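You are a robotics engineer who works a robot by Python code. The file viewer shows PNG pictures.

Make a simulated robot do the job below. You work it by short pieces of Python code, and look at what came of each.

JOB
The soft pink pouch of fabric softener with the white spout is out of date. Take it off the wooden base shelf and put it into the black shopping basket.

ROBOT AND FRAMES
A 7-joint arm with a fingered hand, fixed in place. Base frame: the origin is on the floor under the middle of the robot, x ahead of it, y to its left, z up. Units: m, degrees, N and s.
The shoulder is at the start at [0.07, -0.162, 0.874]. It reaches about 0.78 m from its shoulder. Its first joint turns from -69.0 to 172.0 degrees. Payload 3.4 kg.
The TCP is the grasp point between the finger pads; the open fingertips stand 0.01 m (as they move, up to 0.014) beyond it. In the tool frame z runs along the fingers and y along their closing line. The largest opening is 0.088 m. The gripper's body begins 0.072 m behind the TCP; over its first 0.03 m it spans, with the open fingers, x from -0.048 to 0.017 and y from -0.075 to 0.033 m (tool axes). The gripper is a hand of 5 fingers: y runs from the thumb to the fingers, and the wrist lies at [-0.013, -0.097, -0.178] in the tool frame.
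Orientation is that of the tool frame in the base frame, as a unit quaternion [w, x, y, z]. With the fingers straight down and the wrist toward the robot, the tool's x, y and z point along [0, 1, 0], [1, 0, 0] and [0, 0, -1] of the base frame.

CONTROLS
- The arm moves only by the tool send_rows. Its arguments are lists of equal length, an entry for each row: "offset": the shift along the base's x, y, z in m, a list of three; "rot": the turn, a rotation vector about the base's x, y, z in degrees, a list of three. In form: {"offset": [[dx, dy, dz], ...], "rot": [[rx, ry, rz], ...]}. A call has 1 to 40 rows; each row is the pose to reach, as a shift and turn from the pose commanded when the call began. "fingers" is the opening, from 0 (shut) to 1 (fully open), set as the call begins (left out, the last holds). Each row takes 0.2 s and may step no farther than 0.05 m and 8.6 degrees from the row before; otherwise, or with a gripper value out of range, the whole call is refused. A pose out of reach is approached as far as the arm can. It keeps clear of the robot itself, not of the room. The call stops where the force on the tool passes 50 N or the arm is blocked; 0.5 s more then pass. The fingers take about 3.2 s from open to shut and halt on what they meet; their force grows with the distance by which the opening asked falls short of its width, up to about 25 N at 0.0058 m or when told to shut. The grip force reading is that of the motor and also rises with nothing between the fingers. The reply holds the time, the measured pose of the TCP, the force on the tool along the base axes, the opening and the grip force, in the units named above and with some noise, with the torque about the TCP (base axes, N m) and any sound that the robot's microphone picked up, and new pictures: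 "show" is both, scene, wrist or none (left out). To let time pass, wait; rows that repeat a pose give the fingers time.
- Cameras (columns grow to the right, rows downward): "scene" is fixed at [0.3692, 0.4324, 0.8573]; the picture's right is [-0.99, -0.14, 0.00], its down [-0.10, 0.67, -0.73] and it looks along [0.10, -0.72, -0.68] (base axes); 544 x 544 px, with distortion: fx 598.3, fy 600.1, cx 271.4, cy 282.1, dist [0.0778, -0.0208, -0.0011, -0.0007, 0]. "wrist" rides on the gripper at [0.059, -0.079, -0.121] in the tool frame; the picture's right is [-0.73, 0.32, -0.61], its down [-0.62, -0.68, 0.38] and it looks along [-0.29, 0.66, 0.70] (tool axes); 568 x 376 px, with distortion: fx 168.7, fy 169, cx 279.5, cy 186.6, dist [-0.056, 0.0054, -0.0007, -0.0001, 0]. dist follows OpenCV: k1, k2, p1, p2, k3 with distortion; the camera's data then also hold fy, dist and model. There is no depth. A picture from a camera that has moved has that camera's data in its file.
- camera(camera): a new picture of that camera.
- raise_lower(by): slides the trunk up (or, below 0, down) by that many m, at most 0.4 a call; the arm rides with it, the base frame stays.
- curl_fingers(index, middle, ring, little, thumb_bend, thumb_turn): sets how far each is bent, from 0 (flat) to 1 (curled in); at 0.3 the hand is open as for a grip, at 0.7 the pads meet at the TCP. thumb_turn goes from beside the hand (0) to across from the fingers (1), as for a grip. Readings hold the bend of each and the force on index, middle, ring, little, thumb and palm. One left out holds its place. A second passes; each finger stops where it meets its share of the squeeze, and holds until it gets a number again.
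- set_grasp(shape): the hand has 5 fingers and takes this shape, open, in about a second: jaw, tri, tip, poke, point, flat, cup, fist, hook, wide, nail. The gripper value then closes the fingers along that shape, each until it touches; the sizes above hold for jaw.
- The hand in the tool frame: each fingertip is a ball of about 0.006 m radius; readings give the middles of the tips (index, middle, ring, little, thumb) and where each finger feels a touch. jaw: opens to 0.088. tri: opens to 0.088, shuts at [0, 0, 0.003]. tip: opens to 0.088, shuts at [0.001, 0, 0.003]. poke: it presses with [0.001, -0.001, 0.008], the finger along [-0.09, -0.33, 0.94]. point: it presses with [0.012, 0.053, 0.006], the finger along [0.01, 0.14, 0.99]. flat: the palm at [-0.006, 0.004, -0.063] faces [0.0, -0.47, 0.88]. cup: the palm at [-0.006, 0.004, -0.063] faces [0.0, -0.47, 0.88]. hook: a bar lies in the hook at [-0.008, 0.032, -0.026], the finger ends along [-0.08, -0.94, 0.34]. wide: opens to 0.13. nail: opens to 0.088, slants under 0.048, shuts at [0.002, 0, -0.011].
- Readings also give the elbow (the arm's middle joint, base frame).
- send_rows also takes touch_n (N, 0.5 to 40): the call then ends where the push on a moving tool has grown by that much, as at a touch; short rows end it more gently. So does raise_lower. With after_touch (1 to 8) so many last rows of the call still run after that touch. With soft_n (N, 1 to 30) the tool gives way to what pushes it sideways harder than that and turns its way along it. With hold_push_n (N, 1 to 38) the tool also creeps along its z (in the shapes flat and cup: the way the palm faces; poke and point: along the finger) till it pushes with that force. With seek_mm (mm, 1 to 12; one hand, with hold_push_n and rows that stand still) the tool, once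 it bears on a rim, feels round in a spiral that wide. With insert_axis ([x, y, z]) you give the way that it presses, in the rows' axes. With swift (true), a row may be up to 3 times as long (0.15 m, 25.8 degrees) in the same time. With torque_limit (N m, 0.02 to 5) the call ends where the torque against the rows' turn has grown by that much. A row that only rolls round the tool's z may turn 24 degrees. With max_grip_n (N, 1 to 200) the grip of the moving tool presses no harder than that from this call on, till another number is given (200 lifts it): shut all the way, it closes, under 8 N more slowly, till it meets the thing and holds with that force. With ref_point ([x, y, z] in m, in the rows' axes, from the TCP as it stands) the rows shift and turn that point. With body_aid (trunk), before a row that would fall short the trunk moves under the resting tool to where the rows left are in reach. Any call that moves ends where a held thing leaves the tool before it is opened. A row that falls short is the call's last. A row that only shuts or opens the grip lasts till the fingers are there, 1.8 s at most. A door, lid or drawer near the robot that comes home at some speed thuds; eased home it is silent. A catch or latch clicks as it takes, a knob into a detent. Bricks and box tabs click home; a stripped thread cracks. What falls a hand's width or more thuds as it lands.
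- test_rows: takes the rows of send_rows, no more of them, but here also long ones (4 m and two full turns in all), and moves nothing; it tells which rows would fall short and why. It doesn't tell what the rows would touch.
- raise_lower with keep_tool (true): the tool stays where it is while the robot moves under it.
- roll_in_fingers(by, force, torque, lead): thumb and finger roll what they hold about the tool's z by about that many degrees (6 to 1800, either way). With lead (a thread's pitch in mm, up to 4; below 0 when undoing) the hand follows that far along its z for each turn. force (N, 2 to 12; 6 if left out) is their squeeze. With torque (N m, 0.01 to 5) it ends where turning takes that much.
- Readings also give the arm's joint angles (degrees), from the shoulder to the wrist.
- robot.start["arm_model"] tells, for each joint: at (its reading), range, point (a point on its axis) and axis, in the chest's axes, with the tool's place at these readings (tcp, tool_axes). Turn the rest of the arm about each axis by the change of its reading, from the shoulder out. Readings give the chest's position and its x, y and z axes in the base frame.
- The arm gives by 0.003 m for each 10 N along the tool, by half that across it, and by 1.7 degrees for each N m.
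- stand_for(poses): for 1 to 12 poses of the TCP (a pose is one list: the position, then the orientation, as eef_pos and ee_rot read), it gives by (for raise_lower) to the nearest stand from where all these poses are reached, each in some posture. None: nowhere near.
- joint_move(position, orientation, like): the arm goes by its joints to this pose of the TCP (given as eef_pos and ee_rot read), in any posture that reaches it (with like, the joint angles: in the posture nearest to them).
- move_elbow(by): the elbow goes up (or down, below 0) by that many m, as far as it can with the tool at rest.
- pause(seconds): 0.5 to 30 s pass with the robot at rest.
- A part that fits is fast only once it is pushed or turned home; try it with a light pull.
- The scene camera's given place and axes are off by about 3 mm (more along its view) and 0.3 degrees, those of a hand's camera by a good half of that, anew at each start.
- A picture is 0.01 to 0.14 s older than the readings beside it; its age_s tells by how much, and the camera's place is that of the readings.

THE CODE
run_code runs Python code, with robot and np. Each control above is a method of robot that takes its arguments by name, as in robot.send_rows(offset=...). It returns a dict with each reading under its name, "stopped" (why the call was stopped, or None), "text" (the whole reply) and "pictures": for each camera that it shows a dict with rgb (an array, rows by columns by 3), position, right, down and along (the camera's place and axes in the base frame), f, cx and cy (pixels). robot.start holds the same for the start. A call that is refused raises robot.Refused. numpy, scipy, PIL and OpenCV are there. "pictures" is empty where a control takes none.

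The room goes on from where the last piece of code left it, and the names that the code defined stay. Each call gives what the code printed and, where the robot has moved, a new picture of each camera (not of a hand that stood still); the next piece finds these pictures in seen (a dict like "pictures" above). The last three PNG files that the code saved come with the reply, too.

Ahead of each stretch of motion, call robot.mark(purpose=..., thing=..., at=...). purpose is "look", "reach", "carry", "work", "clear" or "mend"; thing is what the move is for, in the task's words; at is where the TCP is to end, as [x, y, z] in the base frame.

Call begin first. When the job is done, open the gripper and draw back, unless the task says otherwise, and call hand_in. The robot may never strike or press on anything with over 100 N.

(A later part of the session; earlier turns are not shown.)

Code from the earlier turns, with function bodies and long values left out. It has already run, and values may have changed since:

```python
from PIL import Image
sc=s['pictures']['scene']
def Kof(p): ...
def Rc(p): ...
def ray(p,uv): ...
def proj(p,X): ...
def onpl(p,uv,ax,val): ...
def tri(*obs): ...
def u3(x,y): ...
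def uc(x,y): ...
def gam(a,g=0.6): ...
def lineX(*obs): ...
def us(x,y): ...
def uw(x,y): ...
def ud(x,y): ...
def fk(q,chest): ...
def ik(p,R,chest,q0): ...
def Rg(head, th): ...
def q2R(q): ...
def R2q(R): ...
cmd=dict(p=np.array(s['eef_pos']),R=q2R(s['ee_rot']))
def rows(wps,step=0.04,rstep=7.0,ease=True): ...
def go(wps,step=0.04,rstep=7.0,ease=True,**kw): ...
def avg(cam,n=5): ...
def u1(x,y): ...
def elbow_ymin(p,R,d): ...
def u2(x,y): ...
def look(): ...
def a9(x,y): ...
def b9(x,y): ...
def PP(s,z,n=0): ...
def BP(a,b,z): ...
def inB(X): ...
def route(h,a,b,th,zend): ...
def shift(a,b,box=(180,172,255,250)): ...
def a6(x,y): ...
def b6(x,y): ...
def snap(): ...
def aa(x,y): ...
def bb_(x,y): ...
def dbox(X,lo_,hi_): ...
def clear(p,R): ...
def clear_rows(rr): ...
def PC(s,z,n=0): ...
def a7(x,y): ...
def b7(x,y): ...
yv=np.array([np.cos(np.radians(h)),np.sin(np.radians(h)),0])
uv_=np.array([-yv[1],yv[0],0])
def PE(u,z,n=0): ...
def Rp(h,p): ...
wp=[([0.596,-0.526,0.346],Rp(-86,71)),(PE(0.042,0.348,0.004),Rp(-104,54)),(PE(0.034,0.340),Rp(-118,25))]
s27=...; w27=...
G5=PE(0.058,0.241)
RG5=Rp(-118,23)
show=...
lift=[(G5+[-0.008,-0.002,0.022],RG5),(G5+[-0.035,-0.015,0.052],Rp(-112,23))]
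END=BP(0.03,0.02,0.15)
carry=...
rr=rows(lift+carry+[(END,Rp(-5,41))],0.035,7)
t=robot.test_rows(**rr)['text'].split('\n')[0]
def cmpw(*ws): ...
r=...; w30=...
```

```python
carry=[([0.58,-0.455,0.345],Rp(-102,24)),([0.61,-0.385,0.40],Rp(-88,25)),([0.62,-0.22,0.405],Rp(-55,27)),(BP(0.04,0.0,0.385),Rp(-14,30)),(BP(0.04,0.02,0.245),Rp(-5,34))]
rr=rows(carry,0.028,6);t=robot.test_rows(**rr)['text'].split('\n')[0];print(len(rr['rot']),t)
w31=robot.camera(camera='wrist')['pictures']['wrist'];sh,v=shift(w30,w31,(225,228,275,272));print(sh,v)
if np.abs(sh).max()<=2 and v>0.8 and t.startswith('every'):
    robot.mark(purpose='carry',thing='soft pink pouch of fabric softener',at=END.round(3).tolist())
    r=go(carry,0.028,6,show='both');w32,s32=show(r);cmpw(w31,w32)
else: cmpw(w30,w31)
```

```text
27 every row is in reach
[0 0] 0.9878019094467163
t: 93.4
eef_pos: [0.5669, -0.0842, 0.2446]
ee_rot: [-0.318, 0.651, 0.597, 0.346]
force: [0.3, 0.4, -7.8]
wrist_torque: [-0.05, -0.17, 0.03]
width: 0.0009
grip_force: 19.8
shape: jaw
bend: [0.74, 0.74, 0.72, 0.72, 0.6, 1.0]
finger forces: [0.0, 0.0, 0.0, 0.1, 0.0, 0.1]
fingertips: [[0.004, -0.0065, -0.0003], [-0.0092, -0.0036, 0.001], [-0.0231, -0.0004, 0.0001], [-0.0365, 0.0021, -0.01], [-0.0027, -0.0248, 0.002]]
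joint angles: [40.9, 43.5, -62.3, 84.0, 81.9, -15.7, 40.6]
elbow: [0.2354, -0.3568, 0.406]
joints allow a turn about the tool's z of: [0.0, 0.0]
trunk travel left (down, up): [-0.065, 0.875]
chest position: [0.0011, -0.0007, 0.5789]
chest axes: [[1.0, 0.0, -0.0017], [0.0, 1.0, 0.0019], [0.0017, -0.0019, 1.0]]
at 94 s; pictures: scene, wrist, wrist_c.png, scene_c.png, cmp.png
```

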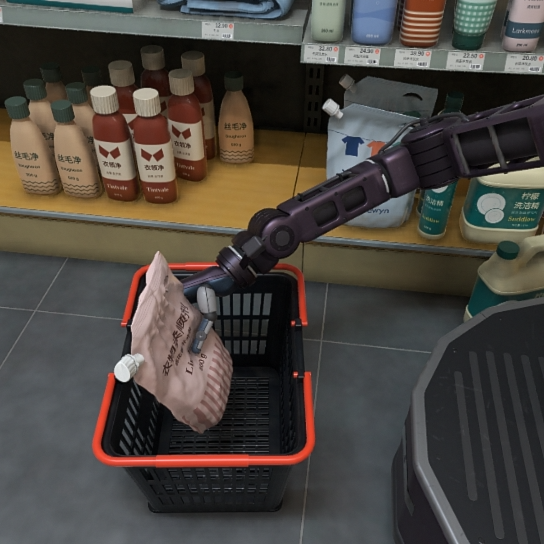

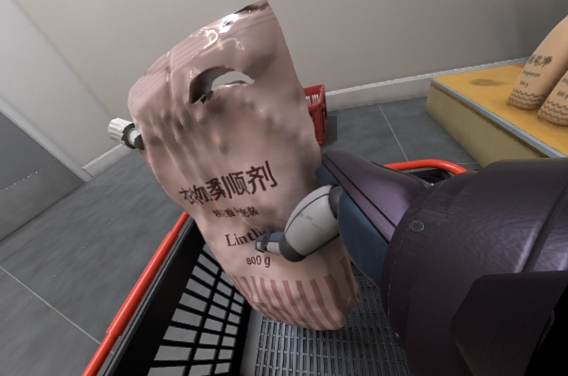

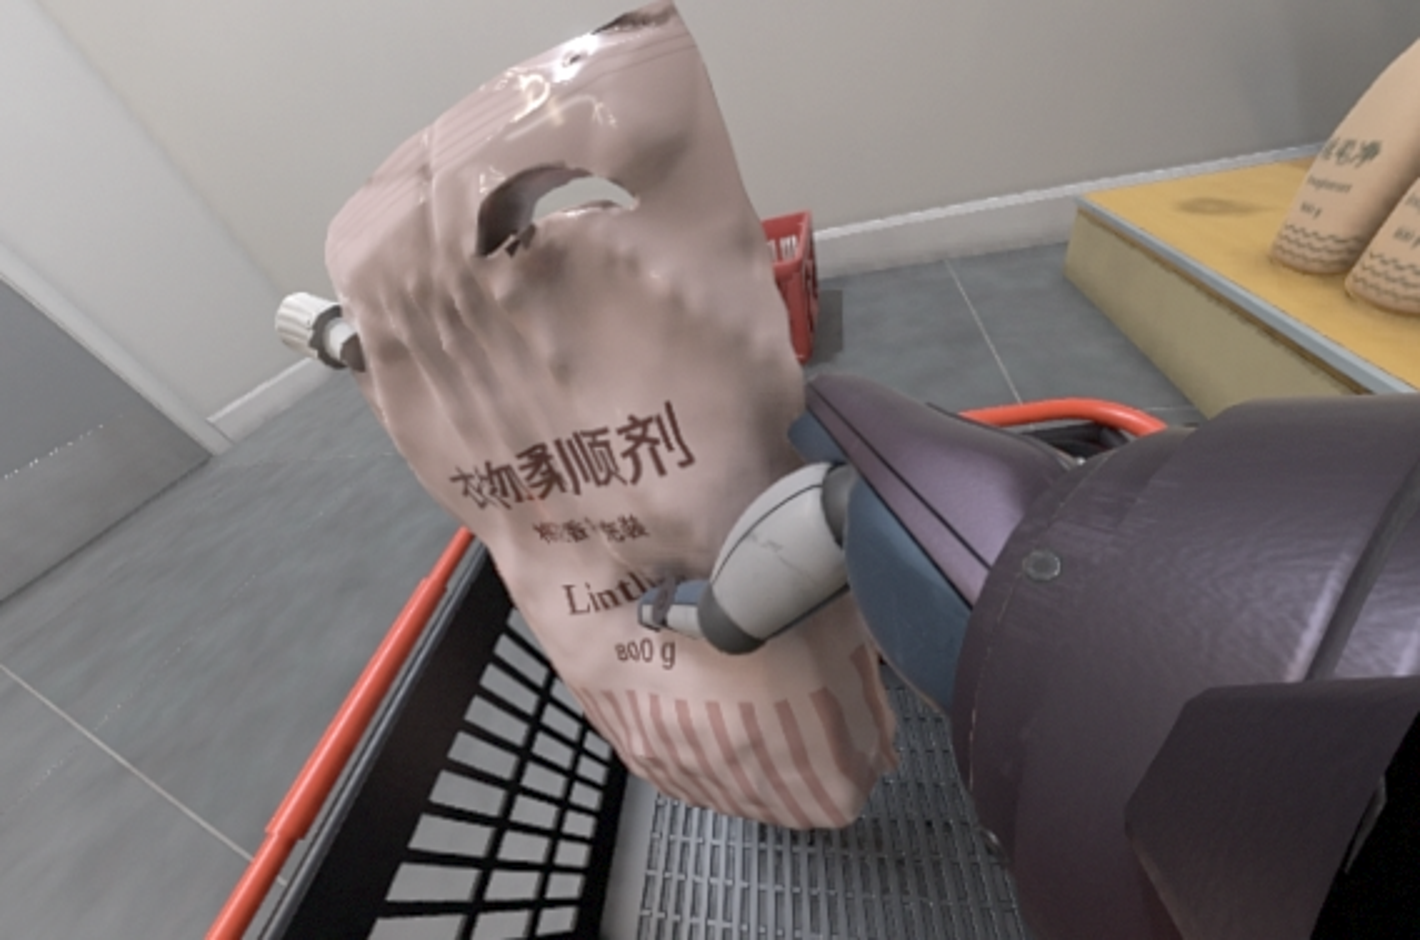

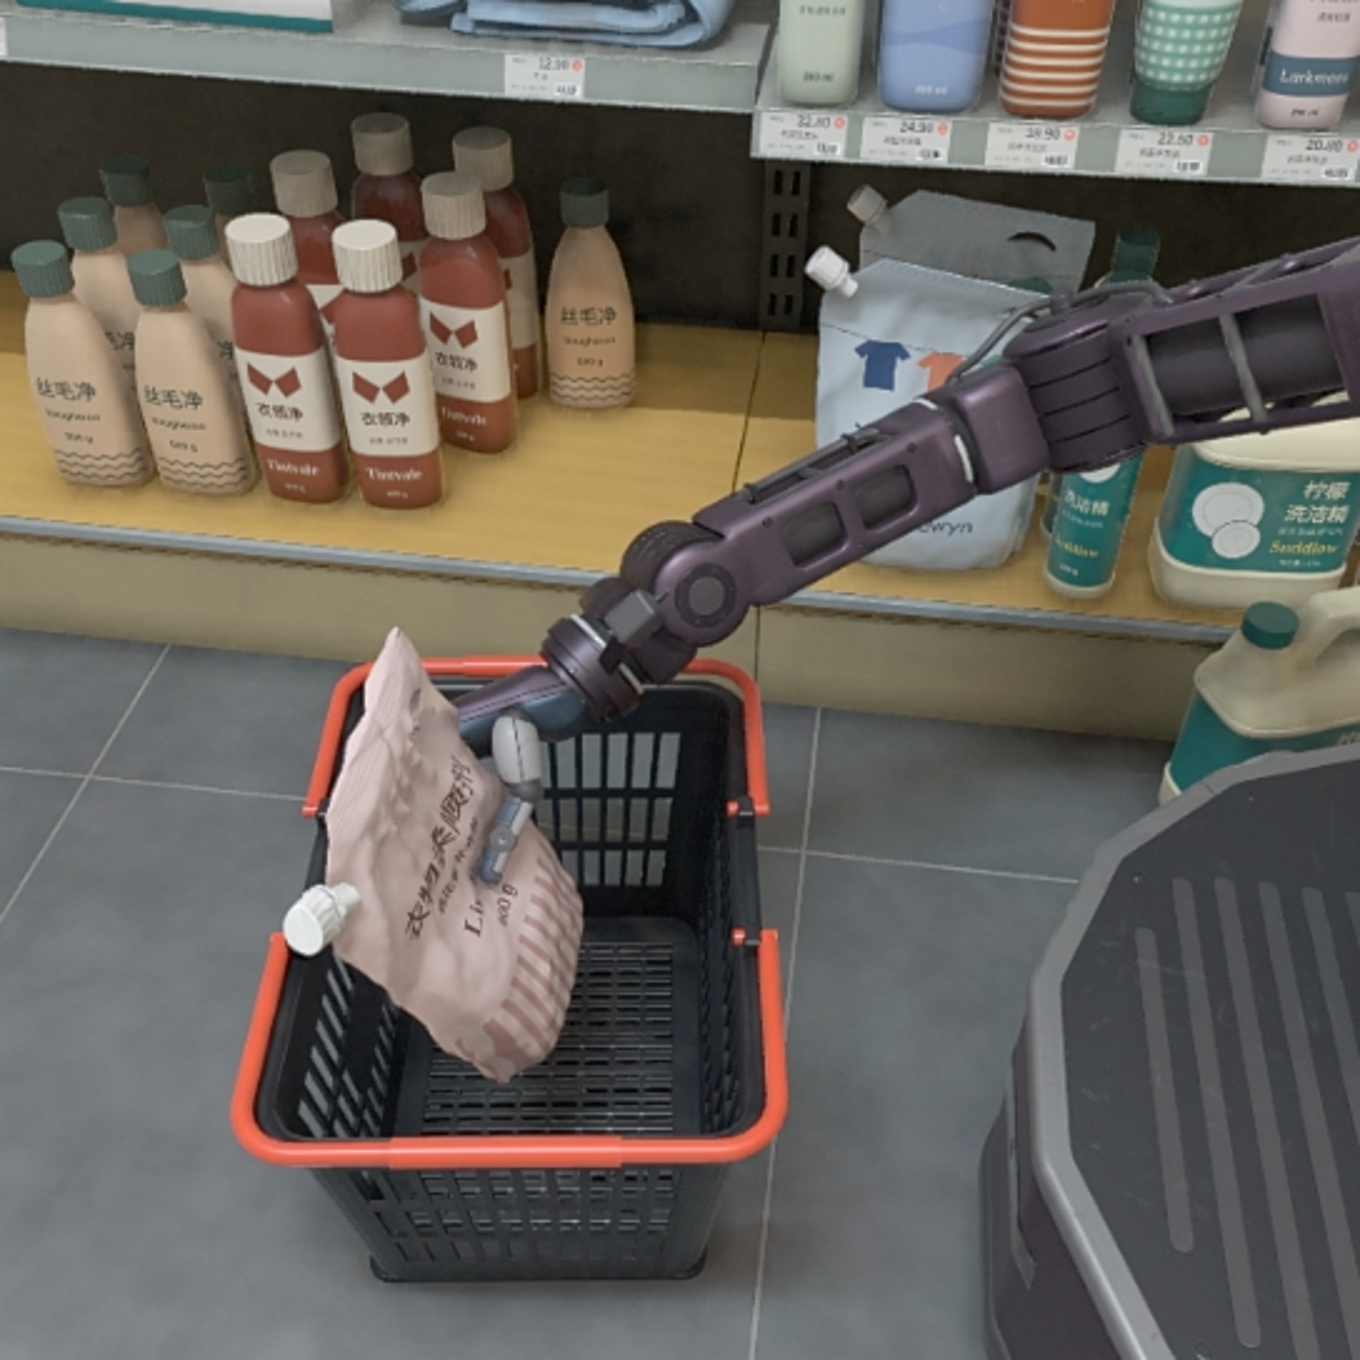

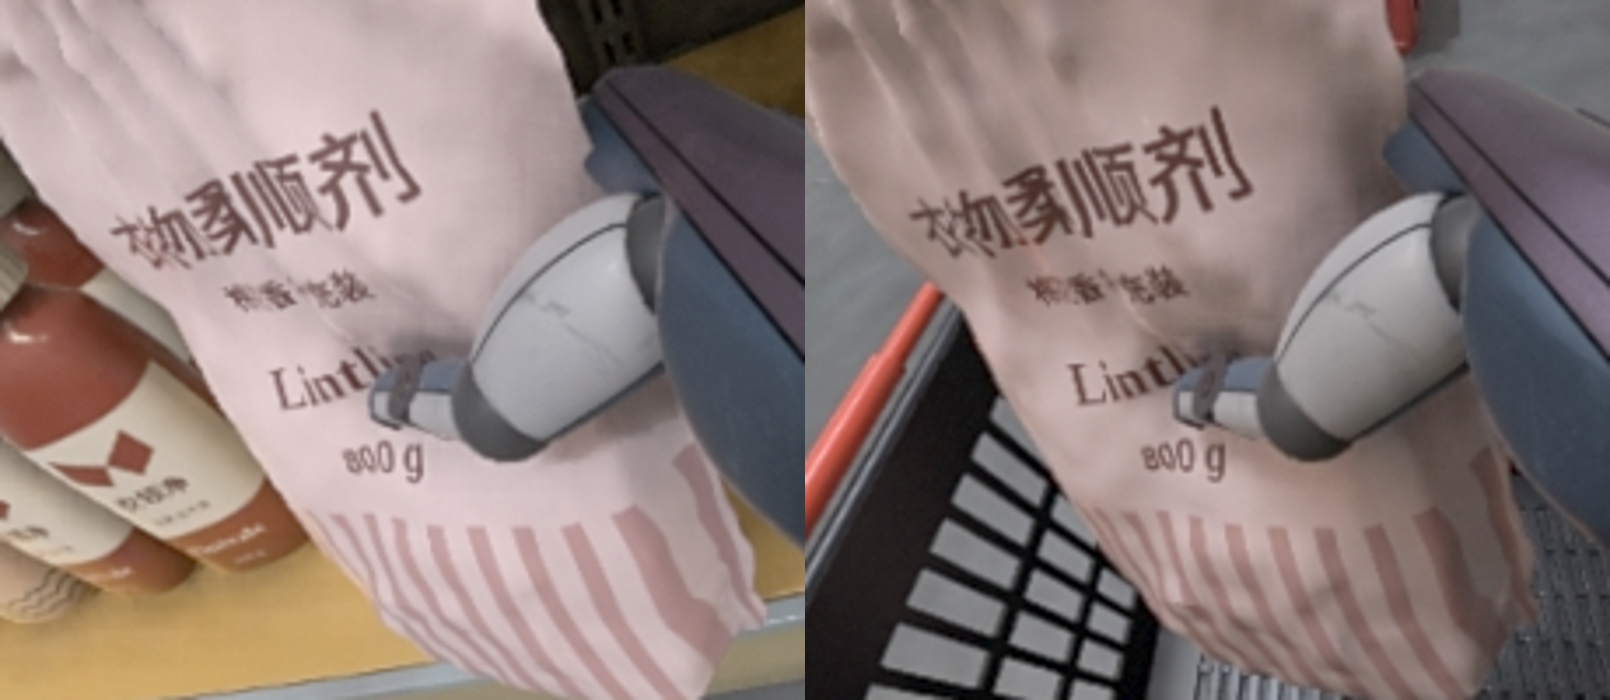

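```python
Tp=np.array(r['eef_pos']);TR=q2R(r['ee_rot']);el=np.array(r['elbow'])
pk={}
for n,(a,b) in dict(cap=((304,930),(283,315)),topfar=((396,627),(672,2)),topnear=((329,800),(328,235)),L=((472,955),(572,610)),e8=((503,915),(622,652)),botsp=((505,1080),(630,765))).items():
    pk[n],e=tri((s32,aa(*a)),(w32,aa(*b)));print(n,inB(pk[n]),e)
for z in (0.11,0.12,0.13,0.14,0.15): print(z,'spout-side bottom',inB(onpl(s32,aa(505,1080),2,z)),'plain-side bottom',inB(onpl(w32,aa(895,765),2,z)),'belly',inB(onpl(s32,aa(583,925),2,z)))
print('rim',[inB(onpl(sc,u3(*uv),2,0.205)) for uv in [(650,828),(880,1050),(905,1050),(650,800),(885,810),(868,835),(620,1362),(405,1050)]])
print('hinges',[inB(x) for x in ([0.4039,-0.1767,0.2078],[0.3922,-0.0849,0.208],[0.6745,-0.1389,0.2092],[0.6603,-0.0426,0.212])])
print('grip',inB(tri((sc,u3(468,1383)),(w32,aa(432,585)))[0]),inB(tri((sc,u3(745,1381)),(w32,aa(283,833)))[0]))
def loop(A,B,rc,z):
    P=[]
    for sa_,sb_ in ((1,1),(-1,1),(-1,-1),(1,-1)):
        P+=[BP(sa_*(A-rc+rc*np.cos(t)),sb_*(B-rc+rc*np.sin(t)),z) for t in np.linspace(0,np.pi/2,10)]
        P+=[BP(sa_*A,sb_*b,z) for b in np.linspace(0,B-rc,25)]+[BP(sa_*a,sb_*B,z) for a in np.linspace(0,A-rc,20)]
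    return P
RIM=np.array(loop(0.112,0.158,0.03,0.205)+loop(0.132,0.178,0.035,0.222)+[BP(sa_*0.12,sb_*0.047,0.218) for sa_ in(1,-1) for sb_ in (1,-1)])
def cb(p,R):
    W=p+R@np.array([-0.013,-0.097,-0.178]);E=el+[0,0,-0.07];u=(E-W)/np.linalg.norm(E-W)
    X=[(W,0.042)]+[(p+R@np.array([-0.013,-0.097+0.6*t,-0.178+0.8*t]),0.036) for t in (0.03,0.05,0.07,0.085)]+[(W+u*t,0.04) for t in (0.03,0.06,0.1)]
    return [float((np.linalg.norm(RIM-x,axis=1).min()-q).round(3)) for x,q in X]
for hh,pp,a,b in [(-5,34,0.04,0.02),(0,34,0.03,0.04),(0,40,0.03,0.03),(0,45,0.025,0.02),(5,40,0.02,0.035),(8,45,0.01,0.025),(8,50,0.01,0.015)]:
    p=BP(a,b,0.135);R=Rp(hh,pp);print(hh,pp,a,b,min(cb(p,R)),'wrist',inB(p+R@[-0.013,-0.097,-0.178]),{k:inB(p+R@TR.T@(pk[k]-Tp)) for k in ('cap','topfar','botsp')})
```

```text
cap [0.075 0.155 0.352] [0.0005, 0.0005]
topfar [ 0.056 -0.014  0.38 ] [0.0014, 0.0014]
topnear [0.069 0.101 0.37 ] [0.0032, 0.0032]
L [0.024 0.073 0.228] [0.0003, 0.0003]
e8 [0.008 0.046 0.227] [0.0014, 0.0014]
botsp [0.003 0.082 0.124] [0.01, 0.01]
0.11 spout-side bottom [0.015 0.071 0.11 ] plain-side bottom [ 0.002 -0.05   0.11 ] belly [-0.024 -0.041  0.11 ]
0.12 spout-side bottom [0.014 0.078 0.12 ] plain-side bottom [-0.    -0.049  0.12 ] belly [-0.025 -0.033  0.12 ]
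0.13 spout-side bottom [0.013 0.084 0.13 ] plain-side bottom [-0.003 -0.048  0.13 ] belly [-0.025 -0.025  0.13 ]
0.14 spout-side bottom [0.011 0.091 0.14 ] plain-side bottom [-0.005 -0.047  0.14 ] belly [-0.026 -0.017  0.14 ]
0.15 spout-side bottom [0.01  0.097 0.15 ] plain-side bottom [-0.007 -0.046  0.15 ] belly [-0.027 -0.009  0.15 ]
rim [array([ 0.005, -0.157,  0.205]), array([-0.116, -0.002,  0.205]), array([-0.128, -0.002,  0.205]), array([ 0.006, -0.18 ,  0.205]), array([-0.122, -0.173,  0.205]), array([-0.113, -0.152,  0.205]), array([-0.006,  0.164,  0.205]), array([ 0.109, -0.001,  0.205])]
hinges [array([-0.137, -0.049,  0.208]), array([-0.136,  0.043,  0.208]), array([ 0.136, -0.049,  0.209]), array([0.135, 0.048, 0.212])]
grip [0.051 0.178 0.213] [-0.059  0.177  0.213]
-5 34 0.04 0.02 -0.018 wrist [-0.089 -0.109  0.224] {'cap': array([0.078, 0.155, 0.242]), 'topfar': array([ 0.059, -0.013,  0.27 ]), 'botsp': array([0.006, 0.082, 0.014])}
0 34 0.03 0.04 -0.017 wrist [-0.088 -0.1    0.224] {'cap': array([0.056, 0.178, 0.242]), 'topfar': array([0.051, 0.008, 0.27 ]), 'botsp': array([-0.009,  0.099,  0.014])}
0 40 0.03 0.03 -0.006 wrist [-0.086 -0.1    0.239] {'cap': array([0.057, 0.178, 0.227]), 'topfar': array([0.053, 0.012, 0.272]), 'botsp': array([-0.011,  0.076,  0.009])}
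0 45 0.025 0.02 0.002 wrist [-0.09  -0.1    0.252] {'cap': array([0.053, 0.175, 0.213]), 'topfar': array([0.05 , 0.014, 0.273]), 'botsp': array([-0.017,  0.055,  0.006])}
5 40 0.02 0.035 -0.005 wrist [-0.084 -0.104  0.239] {'cap': array([0.034, 0.185, 0.227]), 'topfar': array([0.045, 0.02 , 0.272]), 'botsp': array([-0.025,  0.077,  0.009])}
8 45 0.01 0.025 0.003 wrist [-0.087 -0.11   0.252] {'cap': array([0.016, 0.183, 0.213]), 'topfar': array([0.036, 0.023, 0.273]), 'botsp': array([-0.037,  0.054,  0.006])}
8 50 0.01 0.015 0.012 wrist [-0.087 -0.109  0.263] {'cap': array([0.016, 0.179, 0.199]), 'topfar': array([0.036, 0.025, 0.273]), 'botsp': array([-0.037,  0.033,  0.004])}
at 94 s; pictures: none, as the robot has not moved
```

```python
qn=np.array(r['joint angles']);chn=np.array(r['chest position'])
def cb(p,R,dz=0):
    q,e=ik(p,R,chn,qn);P=fk(q,chn)[2];W=P[5];E=P[4]+[0,0,dz];u=(E-W)/np.linalg.norm(E-W)
    X=[(W,0.042)]+[(p+R@np.array([-0.013,-0.097+0.6*t,-0.178+0.8*t]),0.036) for t in (0.03,0.05,0.07,0.085)]+[(W+u*t,0.04) for t in (0.03,0.06,0.1)]
    return [float((np.linalg.norm(RIM-x,axis=1).min()-q_).round(3)) for x,q_ in X],P[3]
for hh,pp,a,b in [(0,40,0.055,0.02),(0,44,0.055,0.015),(0,48,0.055,0.01),(-5,44,0.058,0.005),(5,44,0.055,0.02),(0,48,0.05,0.0),(0,52,0.05,0.0)]:
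    p=BP(a,b,0.137);R=Rp(hh,pp);c,E=cb(p,R);print(hh,pp,a,b,c,E,min(cb(p,R,-0.03)[0]),'\n   wrist',inB(p+R@[-0.013,-0.097,-0.178]),'knuckle',inB(p+R@[-0.02,0.048,-0.02]),{k:inB(p+R@TR.T@(pk[k]-Tp)) for k in ('cap','botsp')})
Image.fromarray(gam(s32['rgb'],0.6)).crop((170,170,350,350)).resize((1080,1080),Image.BICUBIC).save('scene_c.png',compress_level=1)
```

```text
0 40 0.055 0.02 [0.019, 0.031, 0.039, 0.049, 0.057, 0.012, 0.003, 0.018] [ 0.2518 -0.2668  0.3496] -0.007 
   wrist [-0.061 -0.11   0.241] knuckle [ 0.099 -0.015  0.135] {'cap': array([0.082, 0.168, 0.229]), 'botsp': array([0.014, 0.066, 0.011])}
0 44 0.055 0.015 [0.027, 0.036, 0.041, 0.049, 0.056, 0.019, 0.012, 0.026] [ 0.2548 -0.2787  0.3579] 0.002 
   wrist [-0.06  -0.107  0.251] knuckle [ 0.099 -0.02   0.137] {'cap': array([0.083, 0.169, 0.218]), 'botsp': array([0.013, 0.052, 0.009])}
0 48 0.055 0.01 [0.035, 0.041, 0.045, 0.05, 0.056, 0.027, 0.023, 0.036] [ 0.2603 -0.2898  0.3689] 0.013 
   wrist [-0.059 -0.104  0.261] knuckle [ 0.099 -0.025  0.138] {'cap': array([0.084, 0.169, 0.207]), 'botsp': array([0.012, 0.038, 0.007])}
-5 44 0.058 0.005 [0.023, 0.035, 0.039, 0.045, 0.051, 0.015, 0.012, 0.03] [ 0.2517 -0.289   0.3611] 0.002 
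   wrist [-0.067 -0.107  0.251] knuckle [ 0.098 -0.033  0.137] {'cap': array([0.099, 0.156, 0.218]), 'botsp': array([0.019, 0.046, 0.009])}
5 44 0.055 0.02 [0.024, 0.033, 0.04, 0.048, 0.056, 0.027, 0.017, 0.024] [ 0.2637 -0.266   0.359 ] 0.007 
   wrist [-0.049 -0.112  0.251] knuckle [ 0.101 -0.011  0.137] {'cap': array([0.07 , 0.176, 0.218]), 'botsp': array([0.01 , 0.053, 0.009])}
0 48 0.05 0.0 [0.029, 0.033, 0.035, 0.04, 0.046, 0.024, 0.021, 0.037] [ 0.2553 -0.2961  0.3685] 0.011 
   wrist [-0.064 -0.114  0.261] knuckle [ 0.094 -0.035  0.138] {'cap': array([0.079, 0.159, 0.207]), 'botsp': array([0.007, 0.028, 0.007])}
0 52 0.05 0.0 [0.039, 0.043, 0.044, 0.048, 0.052, 0.033, 0.032, 0.047] [ 0.2636 -0.305   0.3822] 0.022 
   wrist [-0.063 -0.105  0.269] knuckle [ 0.094 -0.034  0.14 ] {'cap': array([0.079, 0.164, 0.195]), 'botsp': array([0.006, 0.019, 0.006])}
at 94 s; pictures: scene_c.png
```

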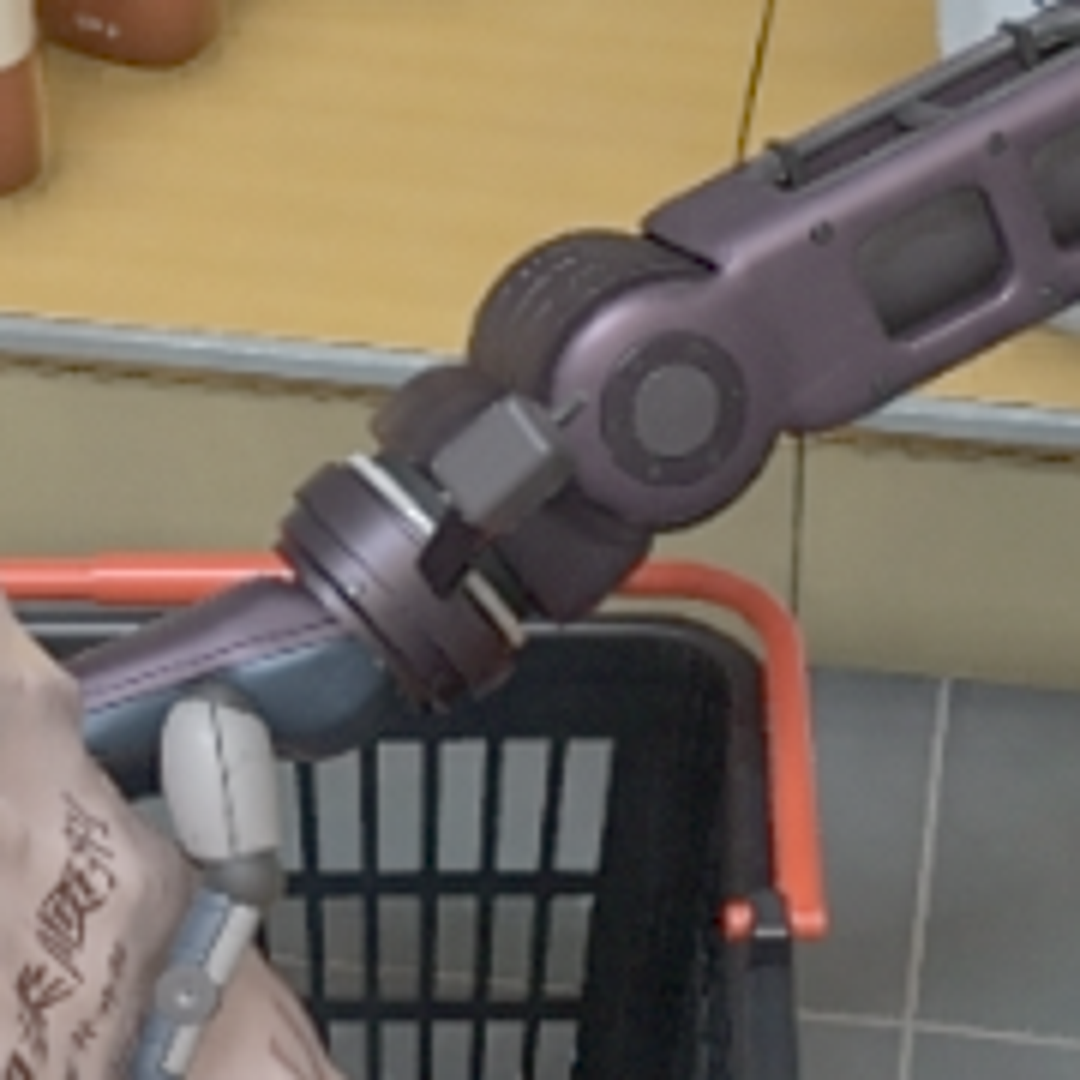

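```python
END=BP(0.055,0.003,0.128);RE=Rp(0,47)
t=robot.test_rows(**rows([(BP(0.057,0.006,0.172),RE),(END,RE)],0.018,4))['text'].split('\n')[0];print(t)
if t.startswith('every'):
    robot.mark(purpose='carry',thing='soft pink pouch of fabric softener',at=END.round(3).tolist())
    r=go([(BP(0.057,0.006,0.172),RE)],0.018,4)
    if r['force'][2]<-5.5:
        r=go([(END,RE)],0.005,4,ease=False,touch_n=4,show='both');w33,s33=show(r)
```

```text
every row is in reach
t: 99.2
eef_pos: [0.5886, -0.0933, 0.1731]
ee_rot: [-0.261, 0.658, 0.656, 0.26]
force: [-0.4, -0.2, -7.8]
wrist_torque: [0.05, -0.17, 0.0]
width: 0.0002
grip_force: 20.3
shape: jaw
bend: [0.73, 0.73, 0.72, 0.72, 0.6, 1.0]
finger forces: [0.1, 0.0, 0.0, 0.0, 0.0, 0.0]
fingertips: [[0.0053, -0.0061, -0.0004], [-0.0092, -0.0036, 0.001], [-0.0233, 0.0006, 0.0], [-0.0365, 0.0021, -0.01], [-0.0025, -0.0237, 0.0016]]
joint angles: [43.0, 34.2, -63.3, 65.0, 90.5, -22.0, 16.5]
elbow: [0.2633, -0.313, 0.3901]
joints allow a turn about the tool's z of: [0.0, 0.0]
trunk travel left (down, up): [-0.065, 0.875]
chest position: [0.0012, -0.0006, 0.5788]
chest axes: [[1.0, 0.0, -0.0019], [0.0, 1.0, 0.0018], [0.0019, -0.0018, 1.0]]
t: 101.9
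eef_pos: [0.5883, -0.0989, 0.1359]
ee_rot: [-0.26, 0.66, 0.655, 0.259]
force: [1.5, -0.1, -3.4]
wrist_torque: [0.05, -0.14, 0.02]
width: 0.0
grip_force: 19.9
shape: jaw
bend: [0.73, 0.73, 0.72, 0.72, 0.6, 1.0]
finger forces: [0.0, 0.0, 0.0, 0.1, 0.1, 0.0]
fingertips: [[0.0051, -0.0044, 0.0008], [-0.0092, -0.0036, 0.001], [-0.0232, -0.0013, -0.0005], [-0.037, 0.0013, -0.0113], [-0.0006, -0.0235, 0.0019]]
joint angles: [38.9, 28.7, -56.2, 54.8, 99.5, -24.1, -1.4]
elbow: [0.2609, -0.2869, 0.3708]
joints allow a turn about the tool's z of: [0.0, 0.0]
trunk travel left (down, up): [-0.066, 0.874]
chest position: [0.001, -0.0006, 0.5788]
chest axes: [[1.0, 0.0, -0.0014], [0.0, 1.0, 0.0017], [0.0014, -0.0017, 1.0]]
stopped in row 9: the force on the tool changed by as much as was asked; the commanded pose now lies on the row's line, as far along as the tool got
at 102 s; pictures: scene, wrist, wrist_c.png, scene_c.png
```

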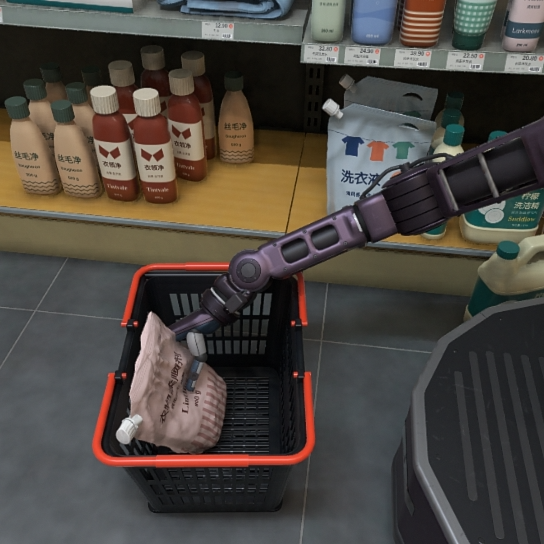

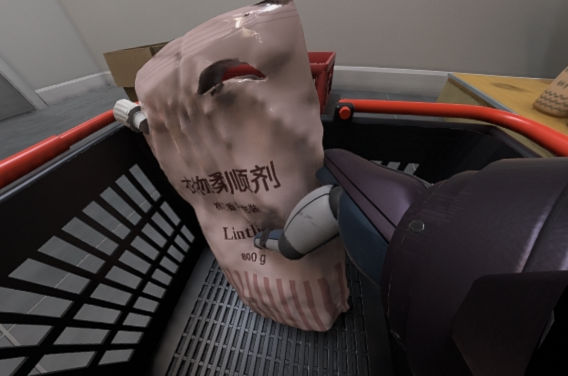

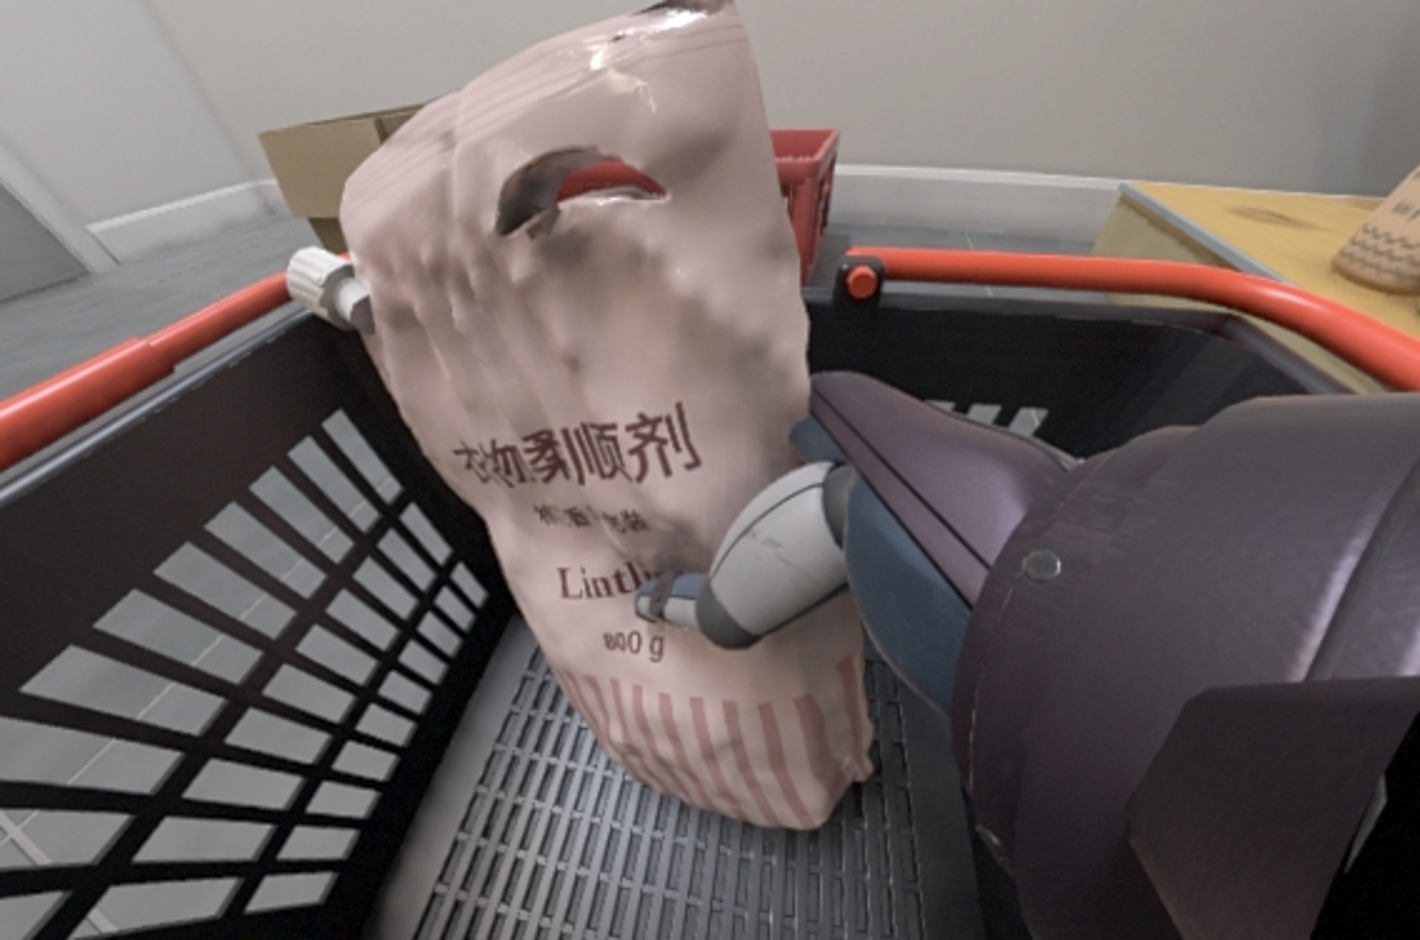

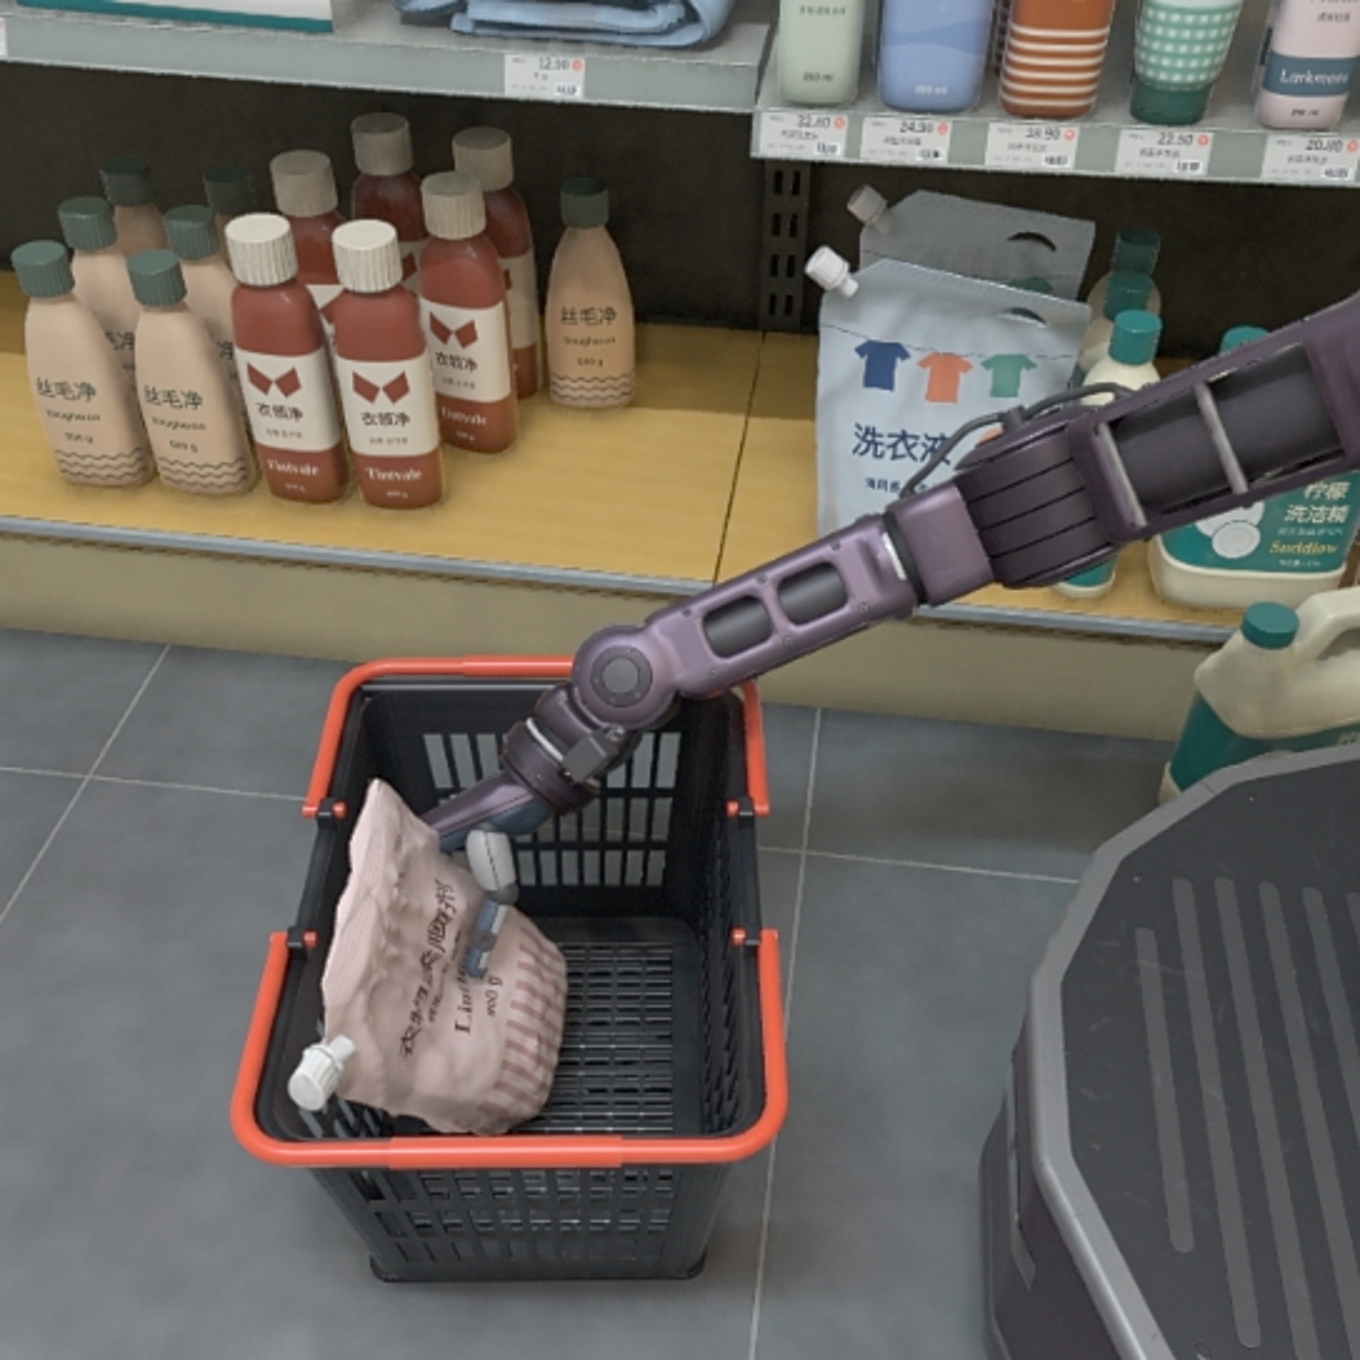

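```python
qn=np.array(r['joint angles'])
P1=BP(0.041,-0.010,0.134);R1=Rp(0,54);print(cb(P1,R1))
out=[(BP(0.028,-0.05,0.19),Rp(0,52)),(BP(0.016,-0.092,0.27),Rp(0,47)),(BP(-0.005,-0.125,0.36),Rp(0,44))]
t=robot.test_rows(**rows([(P1,R1)]+out,0.02,4))['text'].split('\n')[0];print(t,[min(cb(*w)[0]) for w in out],[float(elbow_ymin(p,R,0.295)) for p,R in out])
robot.mark(purpose='clear',thing='soft pink pouch of fabric softener',at=P1.round(3).tolist())
r=go([(P1,R1)],0.004,1.5,fingers=0.75,show='both');w34,s34=show(r)
```

```text
([0.035, 0.039, 0.038, 0.041, 0.045, 0.028, 0.029, 0.047], array([ 0.252 , -0.3105,  0.3755]))
every row is in reach [0.038, 0.084, 0.171] [-0.37, -0.411, -0.44]
t: 104.3
eef_pos: [0.5745, -0.1123, 0.1323]
ee_rot: [-0.22, 0.671, 0.673, 0.221]
force: [-0.3, -2.2, 0.4]
wrist_torque: [0.1, 0.02, -0.01]
width: 0.0657
grip_force: 0.1
shape: jaw
bend: [0.4, 0.4, 0.4, 0.4, 0.41, 0.99]
finger forces: [0.1, 0.0, 0.0, 0.1, 0.1, 0.0]
fingertips: [[0.0056, 0.0389, 0.0025], [-0.0096, 0.0388, 0.0023], [-0.0231, 0.0388, -0.0001], [-0.0359, 0.0407, -0.0118], [-0.0008, -0.0401, 0.0019]]
joint angles: [41.1, 34.1, -65.8, 63.2, 82.1, -19.7, 19.2]
elbow: [0.2557, -0.3124, 0.384]
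joints allow a turn about the tool's z of: [0.0, 0.0]
trunk travel left (down, up): [-0.066, 0.874]
chest position: [0.0007, -0.0006, 0.5788]
chest axes: [[1.0, 0.0, -0.0008], [0.0, 1.0, 0.0017], [0.0008, -0.0017, 1.0]]
at 105 s; pictures: scene, wrist, wrist_c.png, scene_c.png
```

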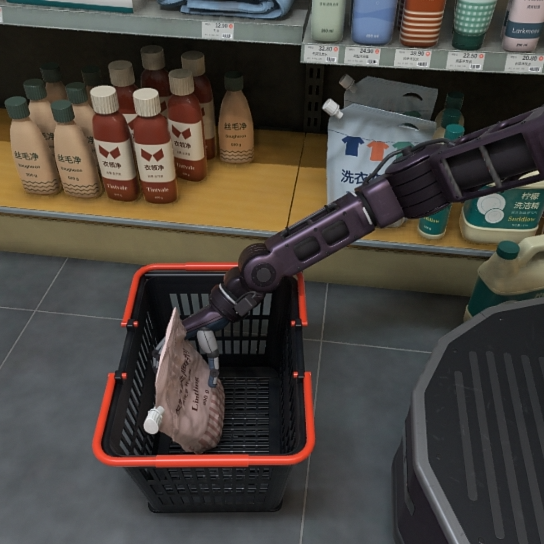

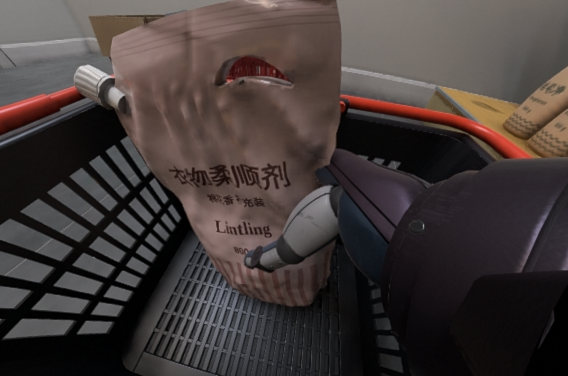

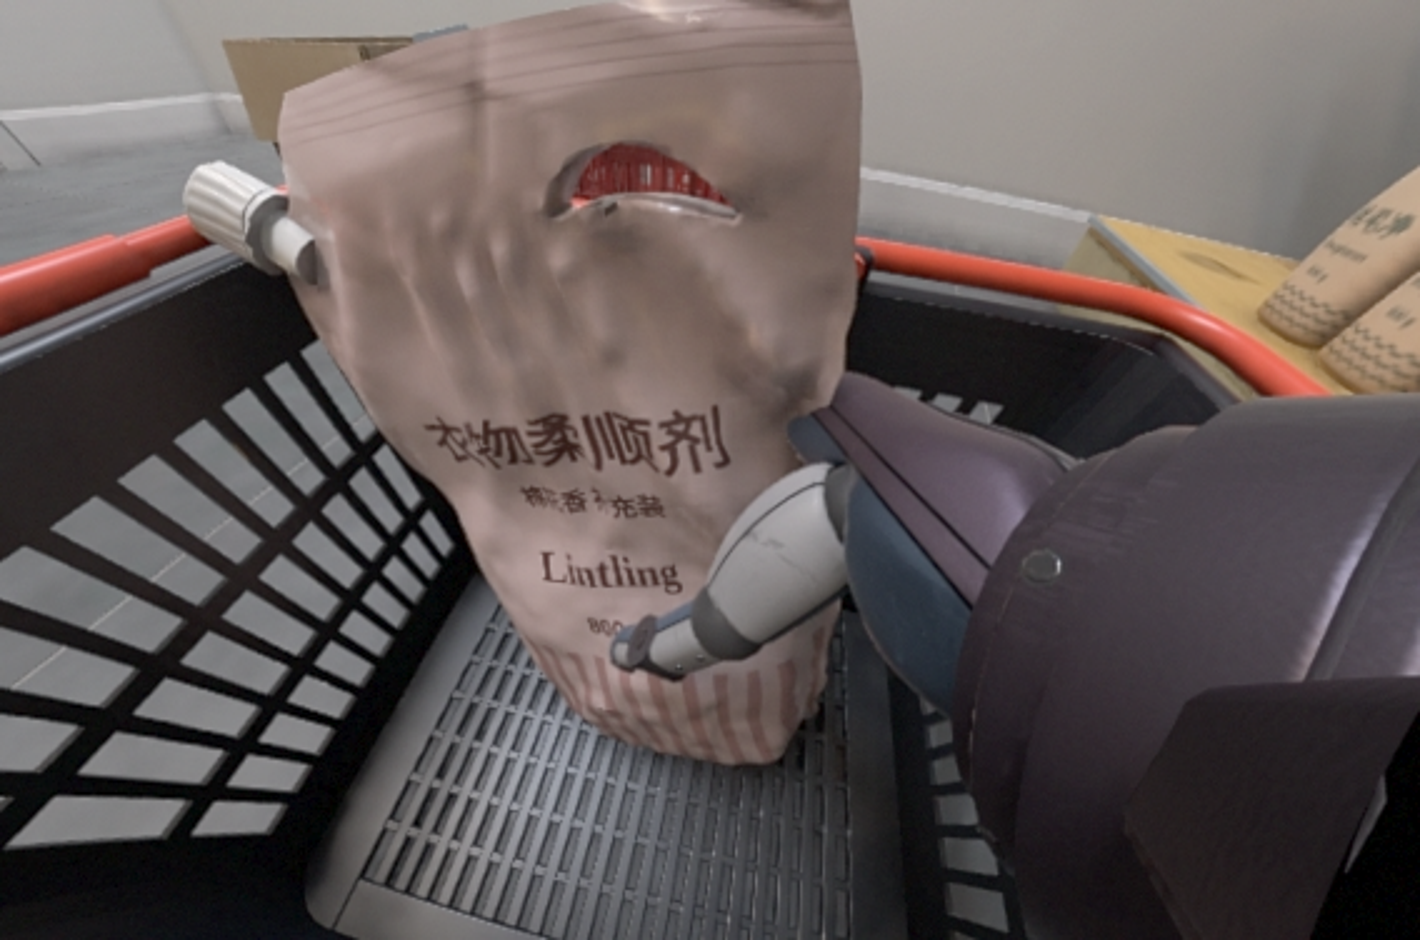

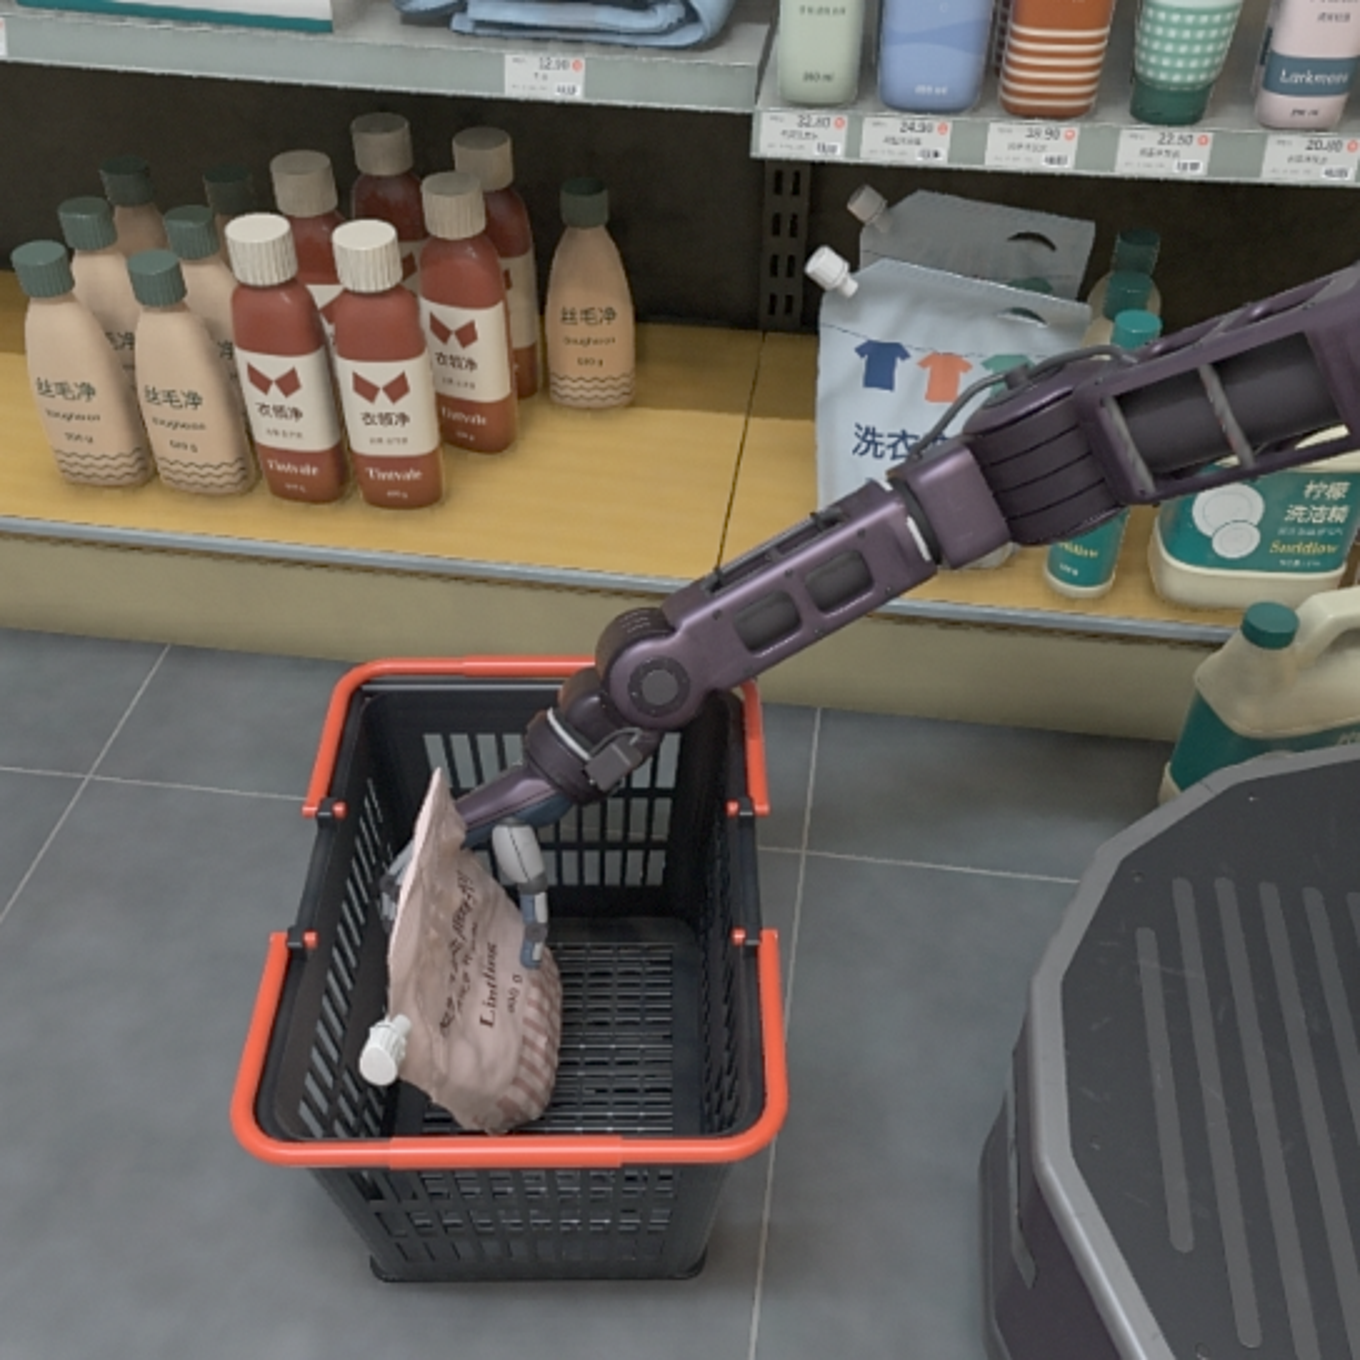

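```python
qn=np.array(r['joint angles'])
out=[(BP(0.030,-0.048,0.168),Rp(0,52)),(BP(0.018,-0.092,0.24),Rp(0,46)),(BP(0.025,-0.125,0.34),Rp(-12,42))]
t=robot.test_rows(**rows(out,0.02,4))['text'].split('\n')[0];c=[min(cb(*w)[0]) for w in out];print(t,c,[float(elbow_ymin(p,R,0.295)) for p,R in out])
if t.startswith('every') and min(c)>0.015:
    robot.mark(purpose='clear',thing='soft pink pouch of fabric softener',at=out[-1][0].round(3).tolist())
    r=go(out,0.02,4,show='both');w35,s35=show(r)
```

```text
every row is in reach [0.021, 0.052, 0.147] [-0.358, -0.4, -0.433]
t: 107.8
eef_pos: [0.5744, -0.23, 0.338]
ee_rot: [-0.256, 0.709, 0.577, 0.315]
force: [0.0, 0.5, -0.3]
wrist_torque: [-0.02, 0.0, -0.02]
width: 0.0657
grip_force: 0.1
shape: jaw
bend: [0.4, 0.4, 0.4, 0.4, 0.41, 0.99]
finger forces: [0.0, 0.0, 0.0, 0.0, 0.1, 0.0]
fingertips: [[0.0056, 0.0389, 0.0025], [-0.0096, 0.0388, 0.0023], [-0.0231, 0.0388, -0.0001], [-0.0359, 0.0407, -0.0118], [-0.0008, -0.0401, 0.0019]]
joint angles: [48.1, 62.4, -57.0, 90.4, 88.5, -28.7, 41.5]
elbow: [0.2027, -0.4246, 0.4798]
joints allow a turn about the tool's z of: [110.0, 0.0]
trunk travel left (down, up): [-0.066, 0.874]
chest position: [0.0006, -0.0006, 0.5794]
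chest axes: [[1.0, 0.0, -0.0005], [0.0, 1.0, 0.0021], [0.0005, -0.0021, 1.0]]
at 108 s; pictures: scene, wrist, wrist_c.png, scene_c.png
```

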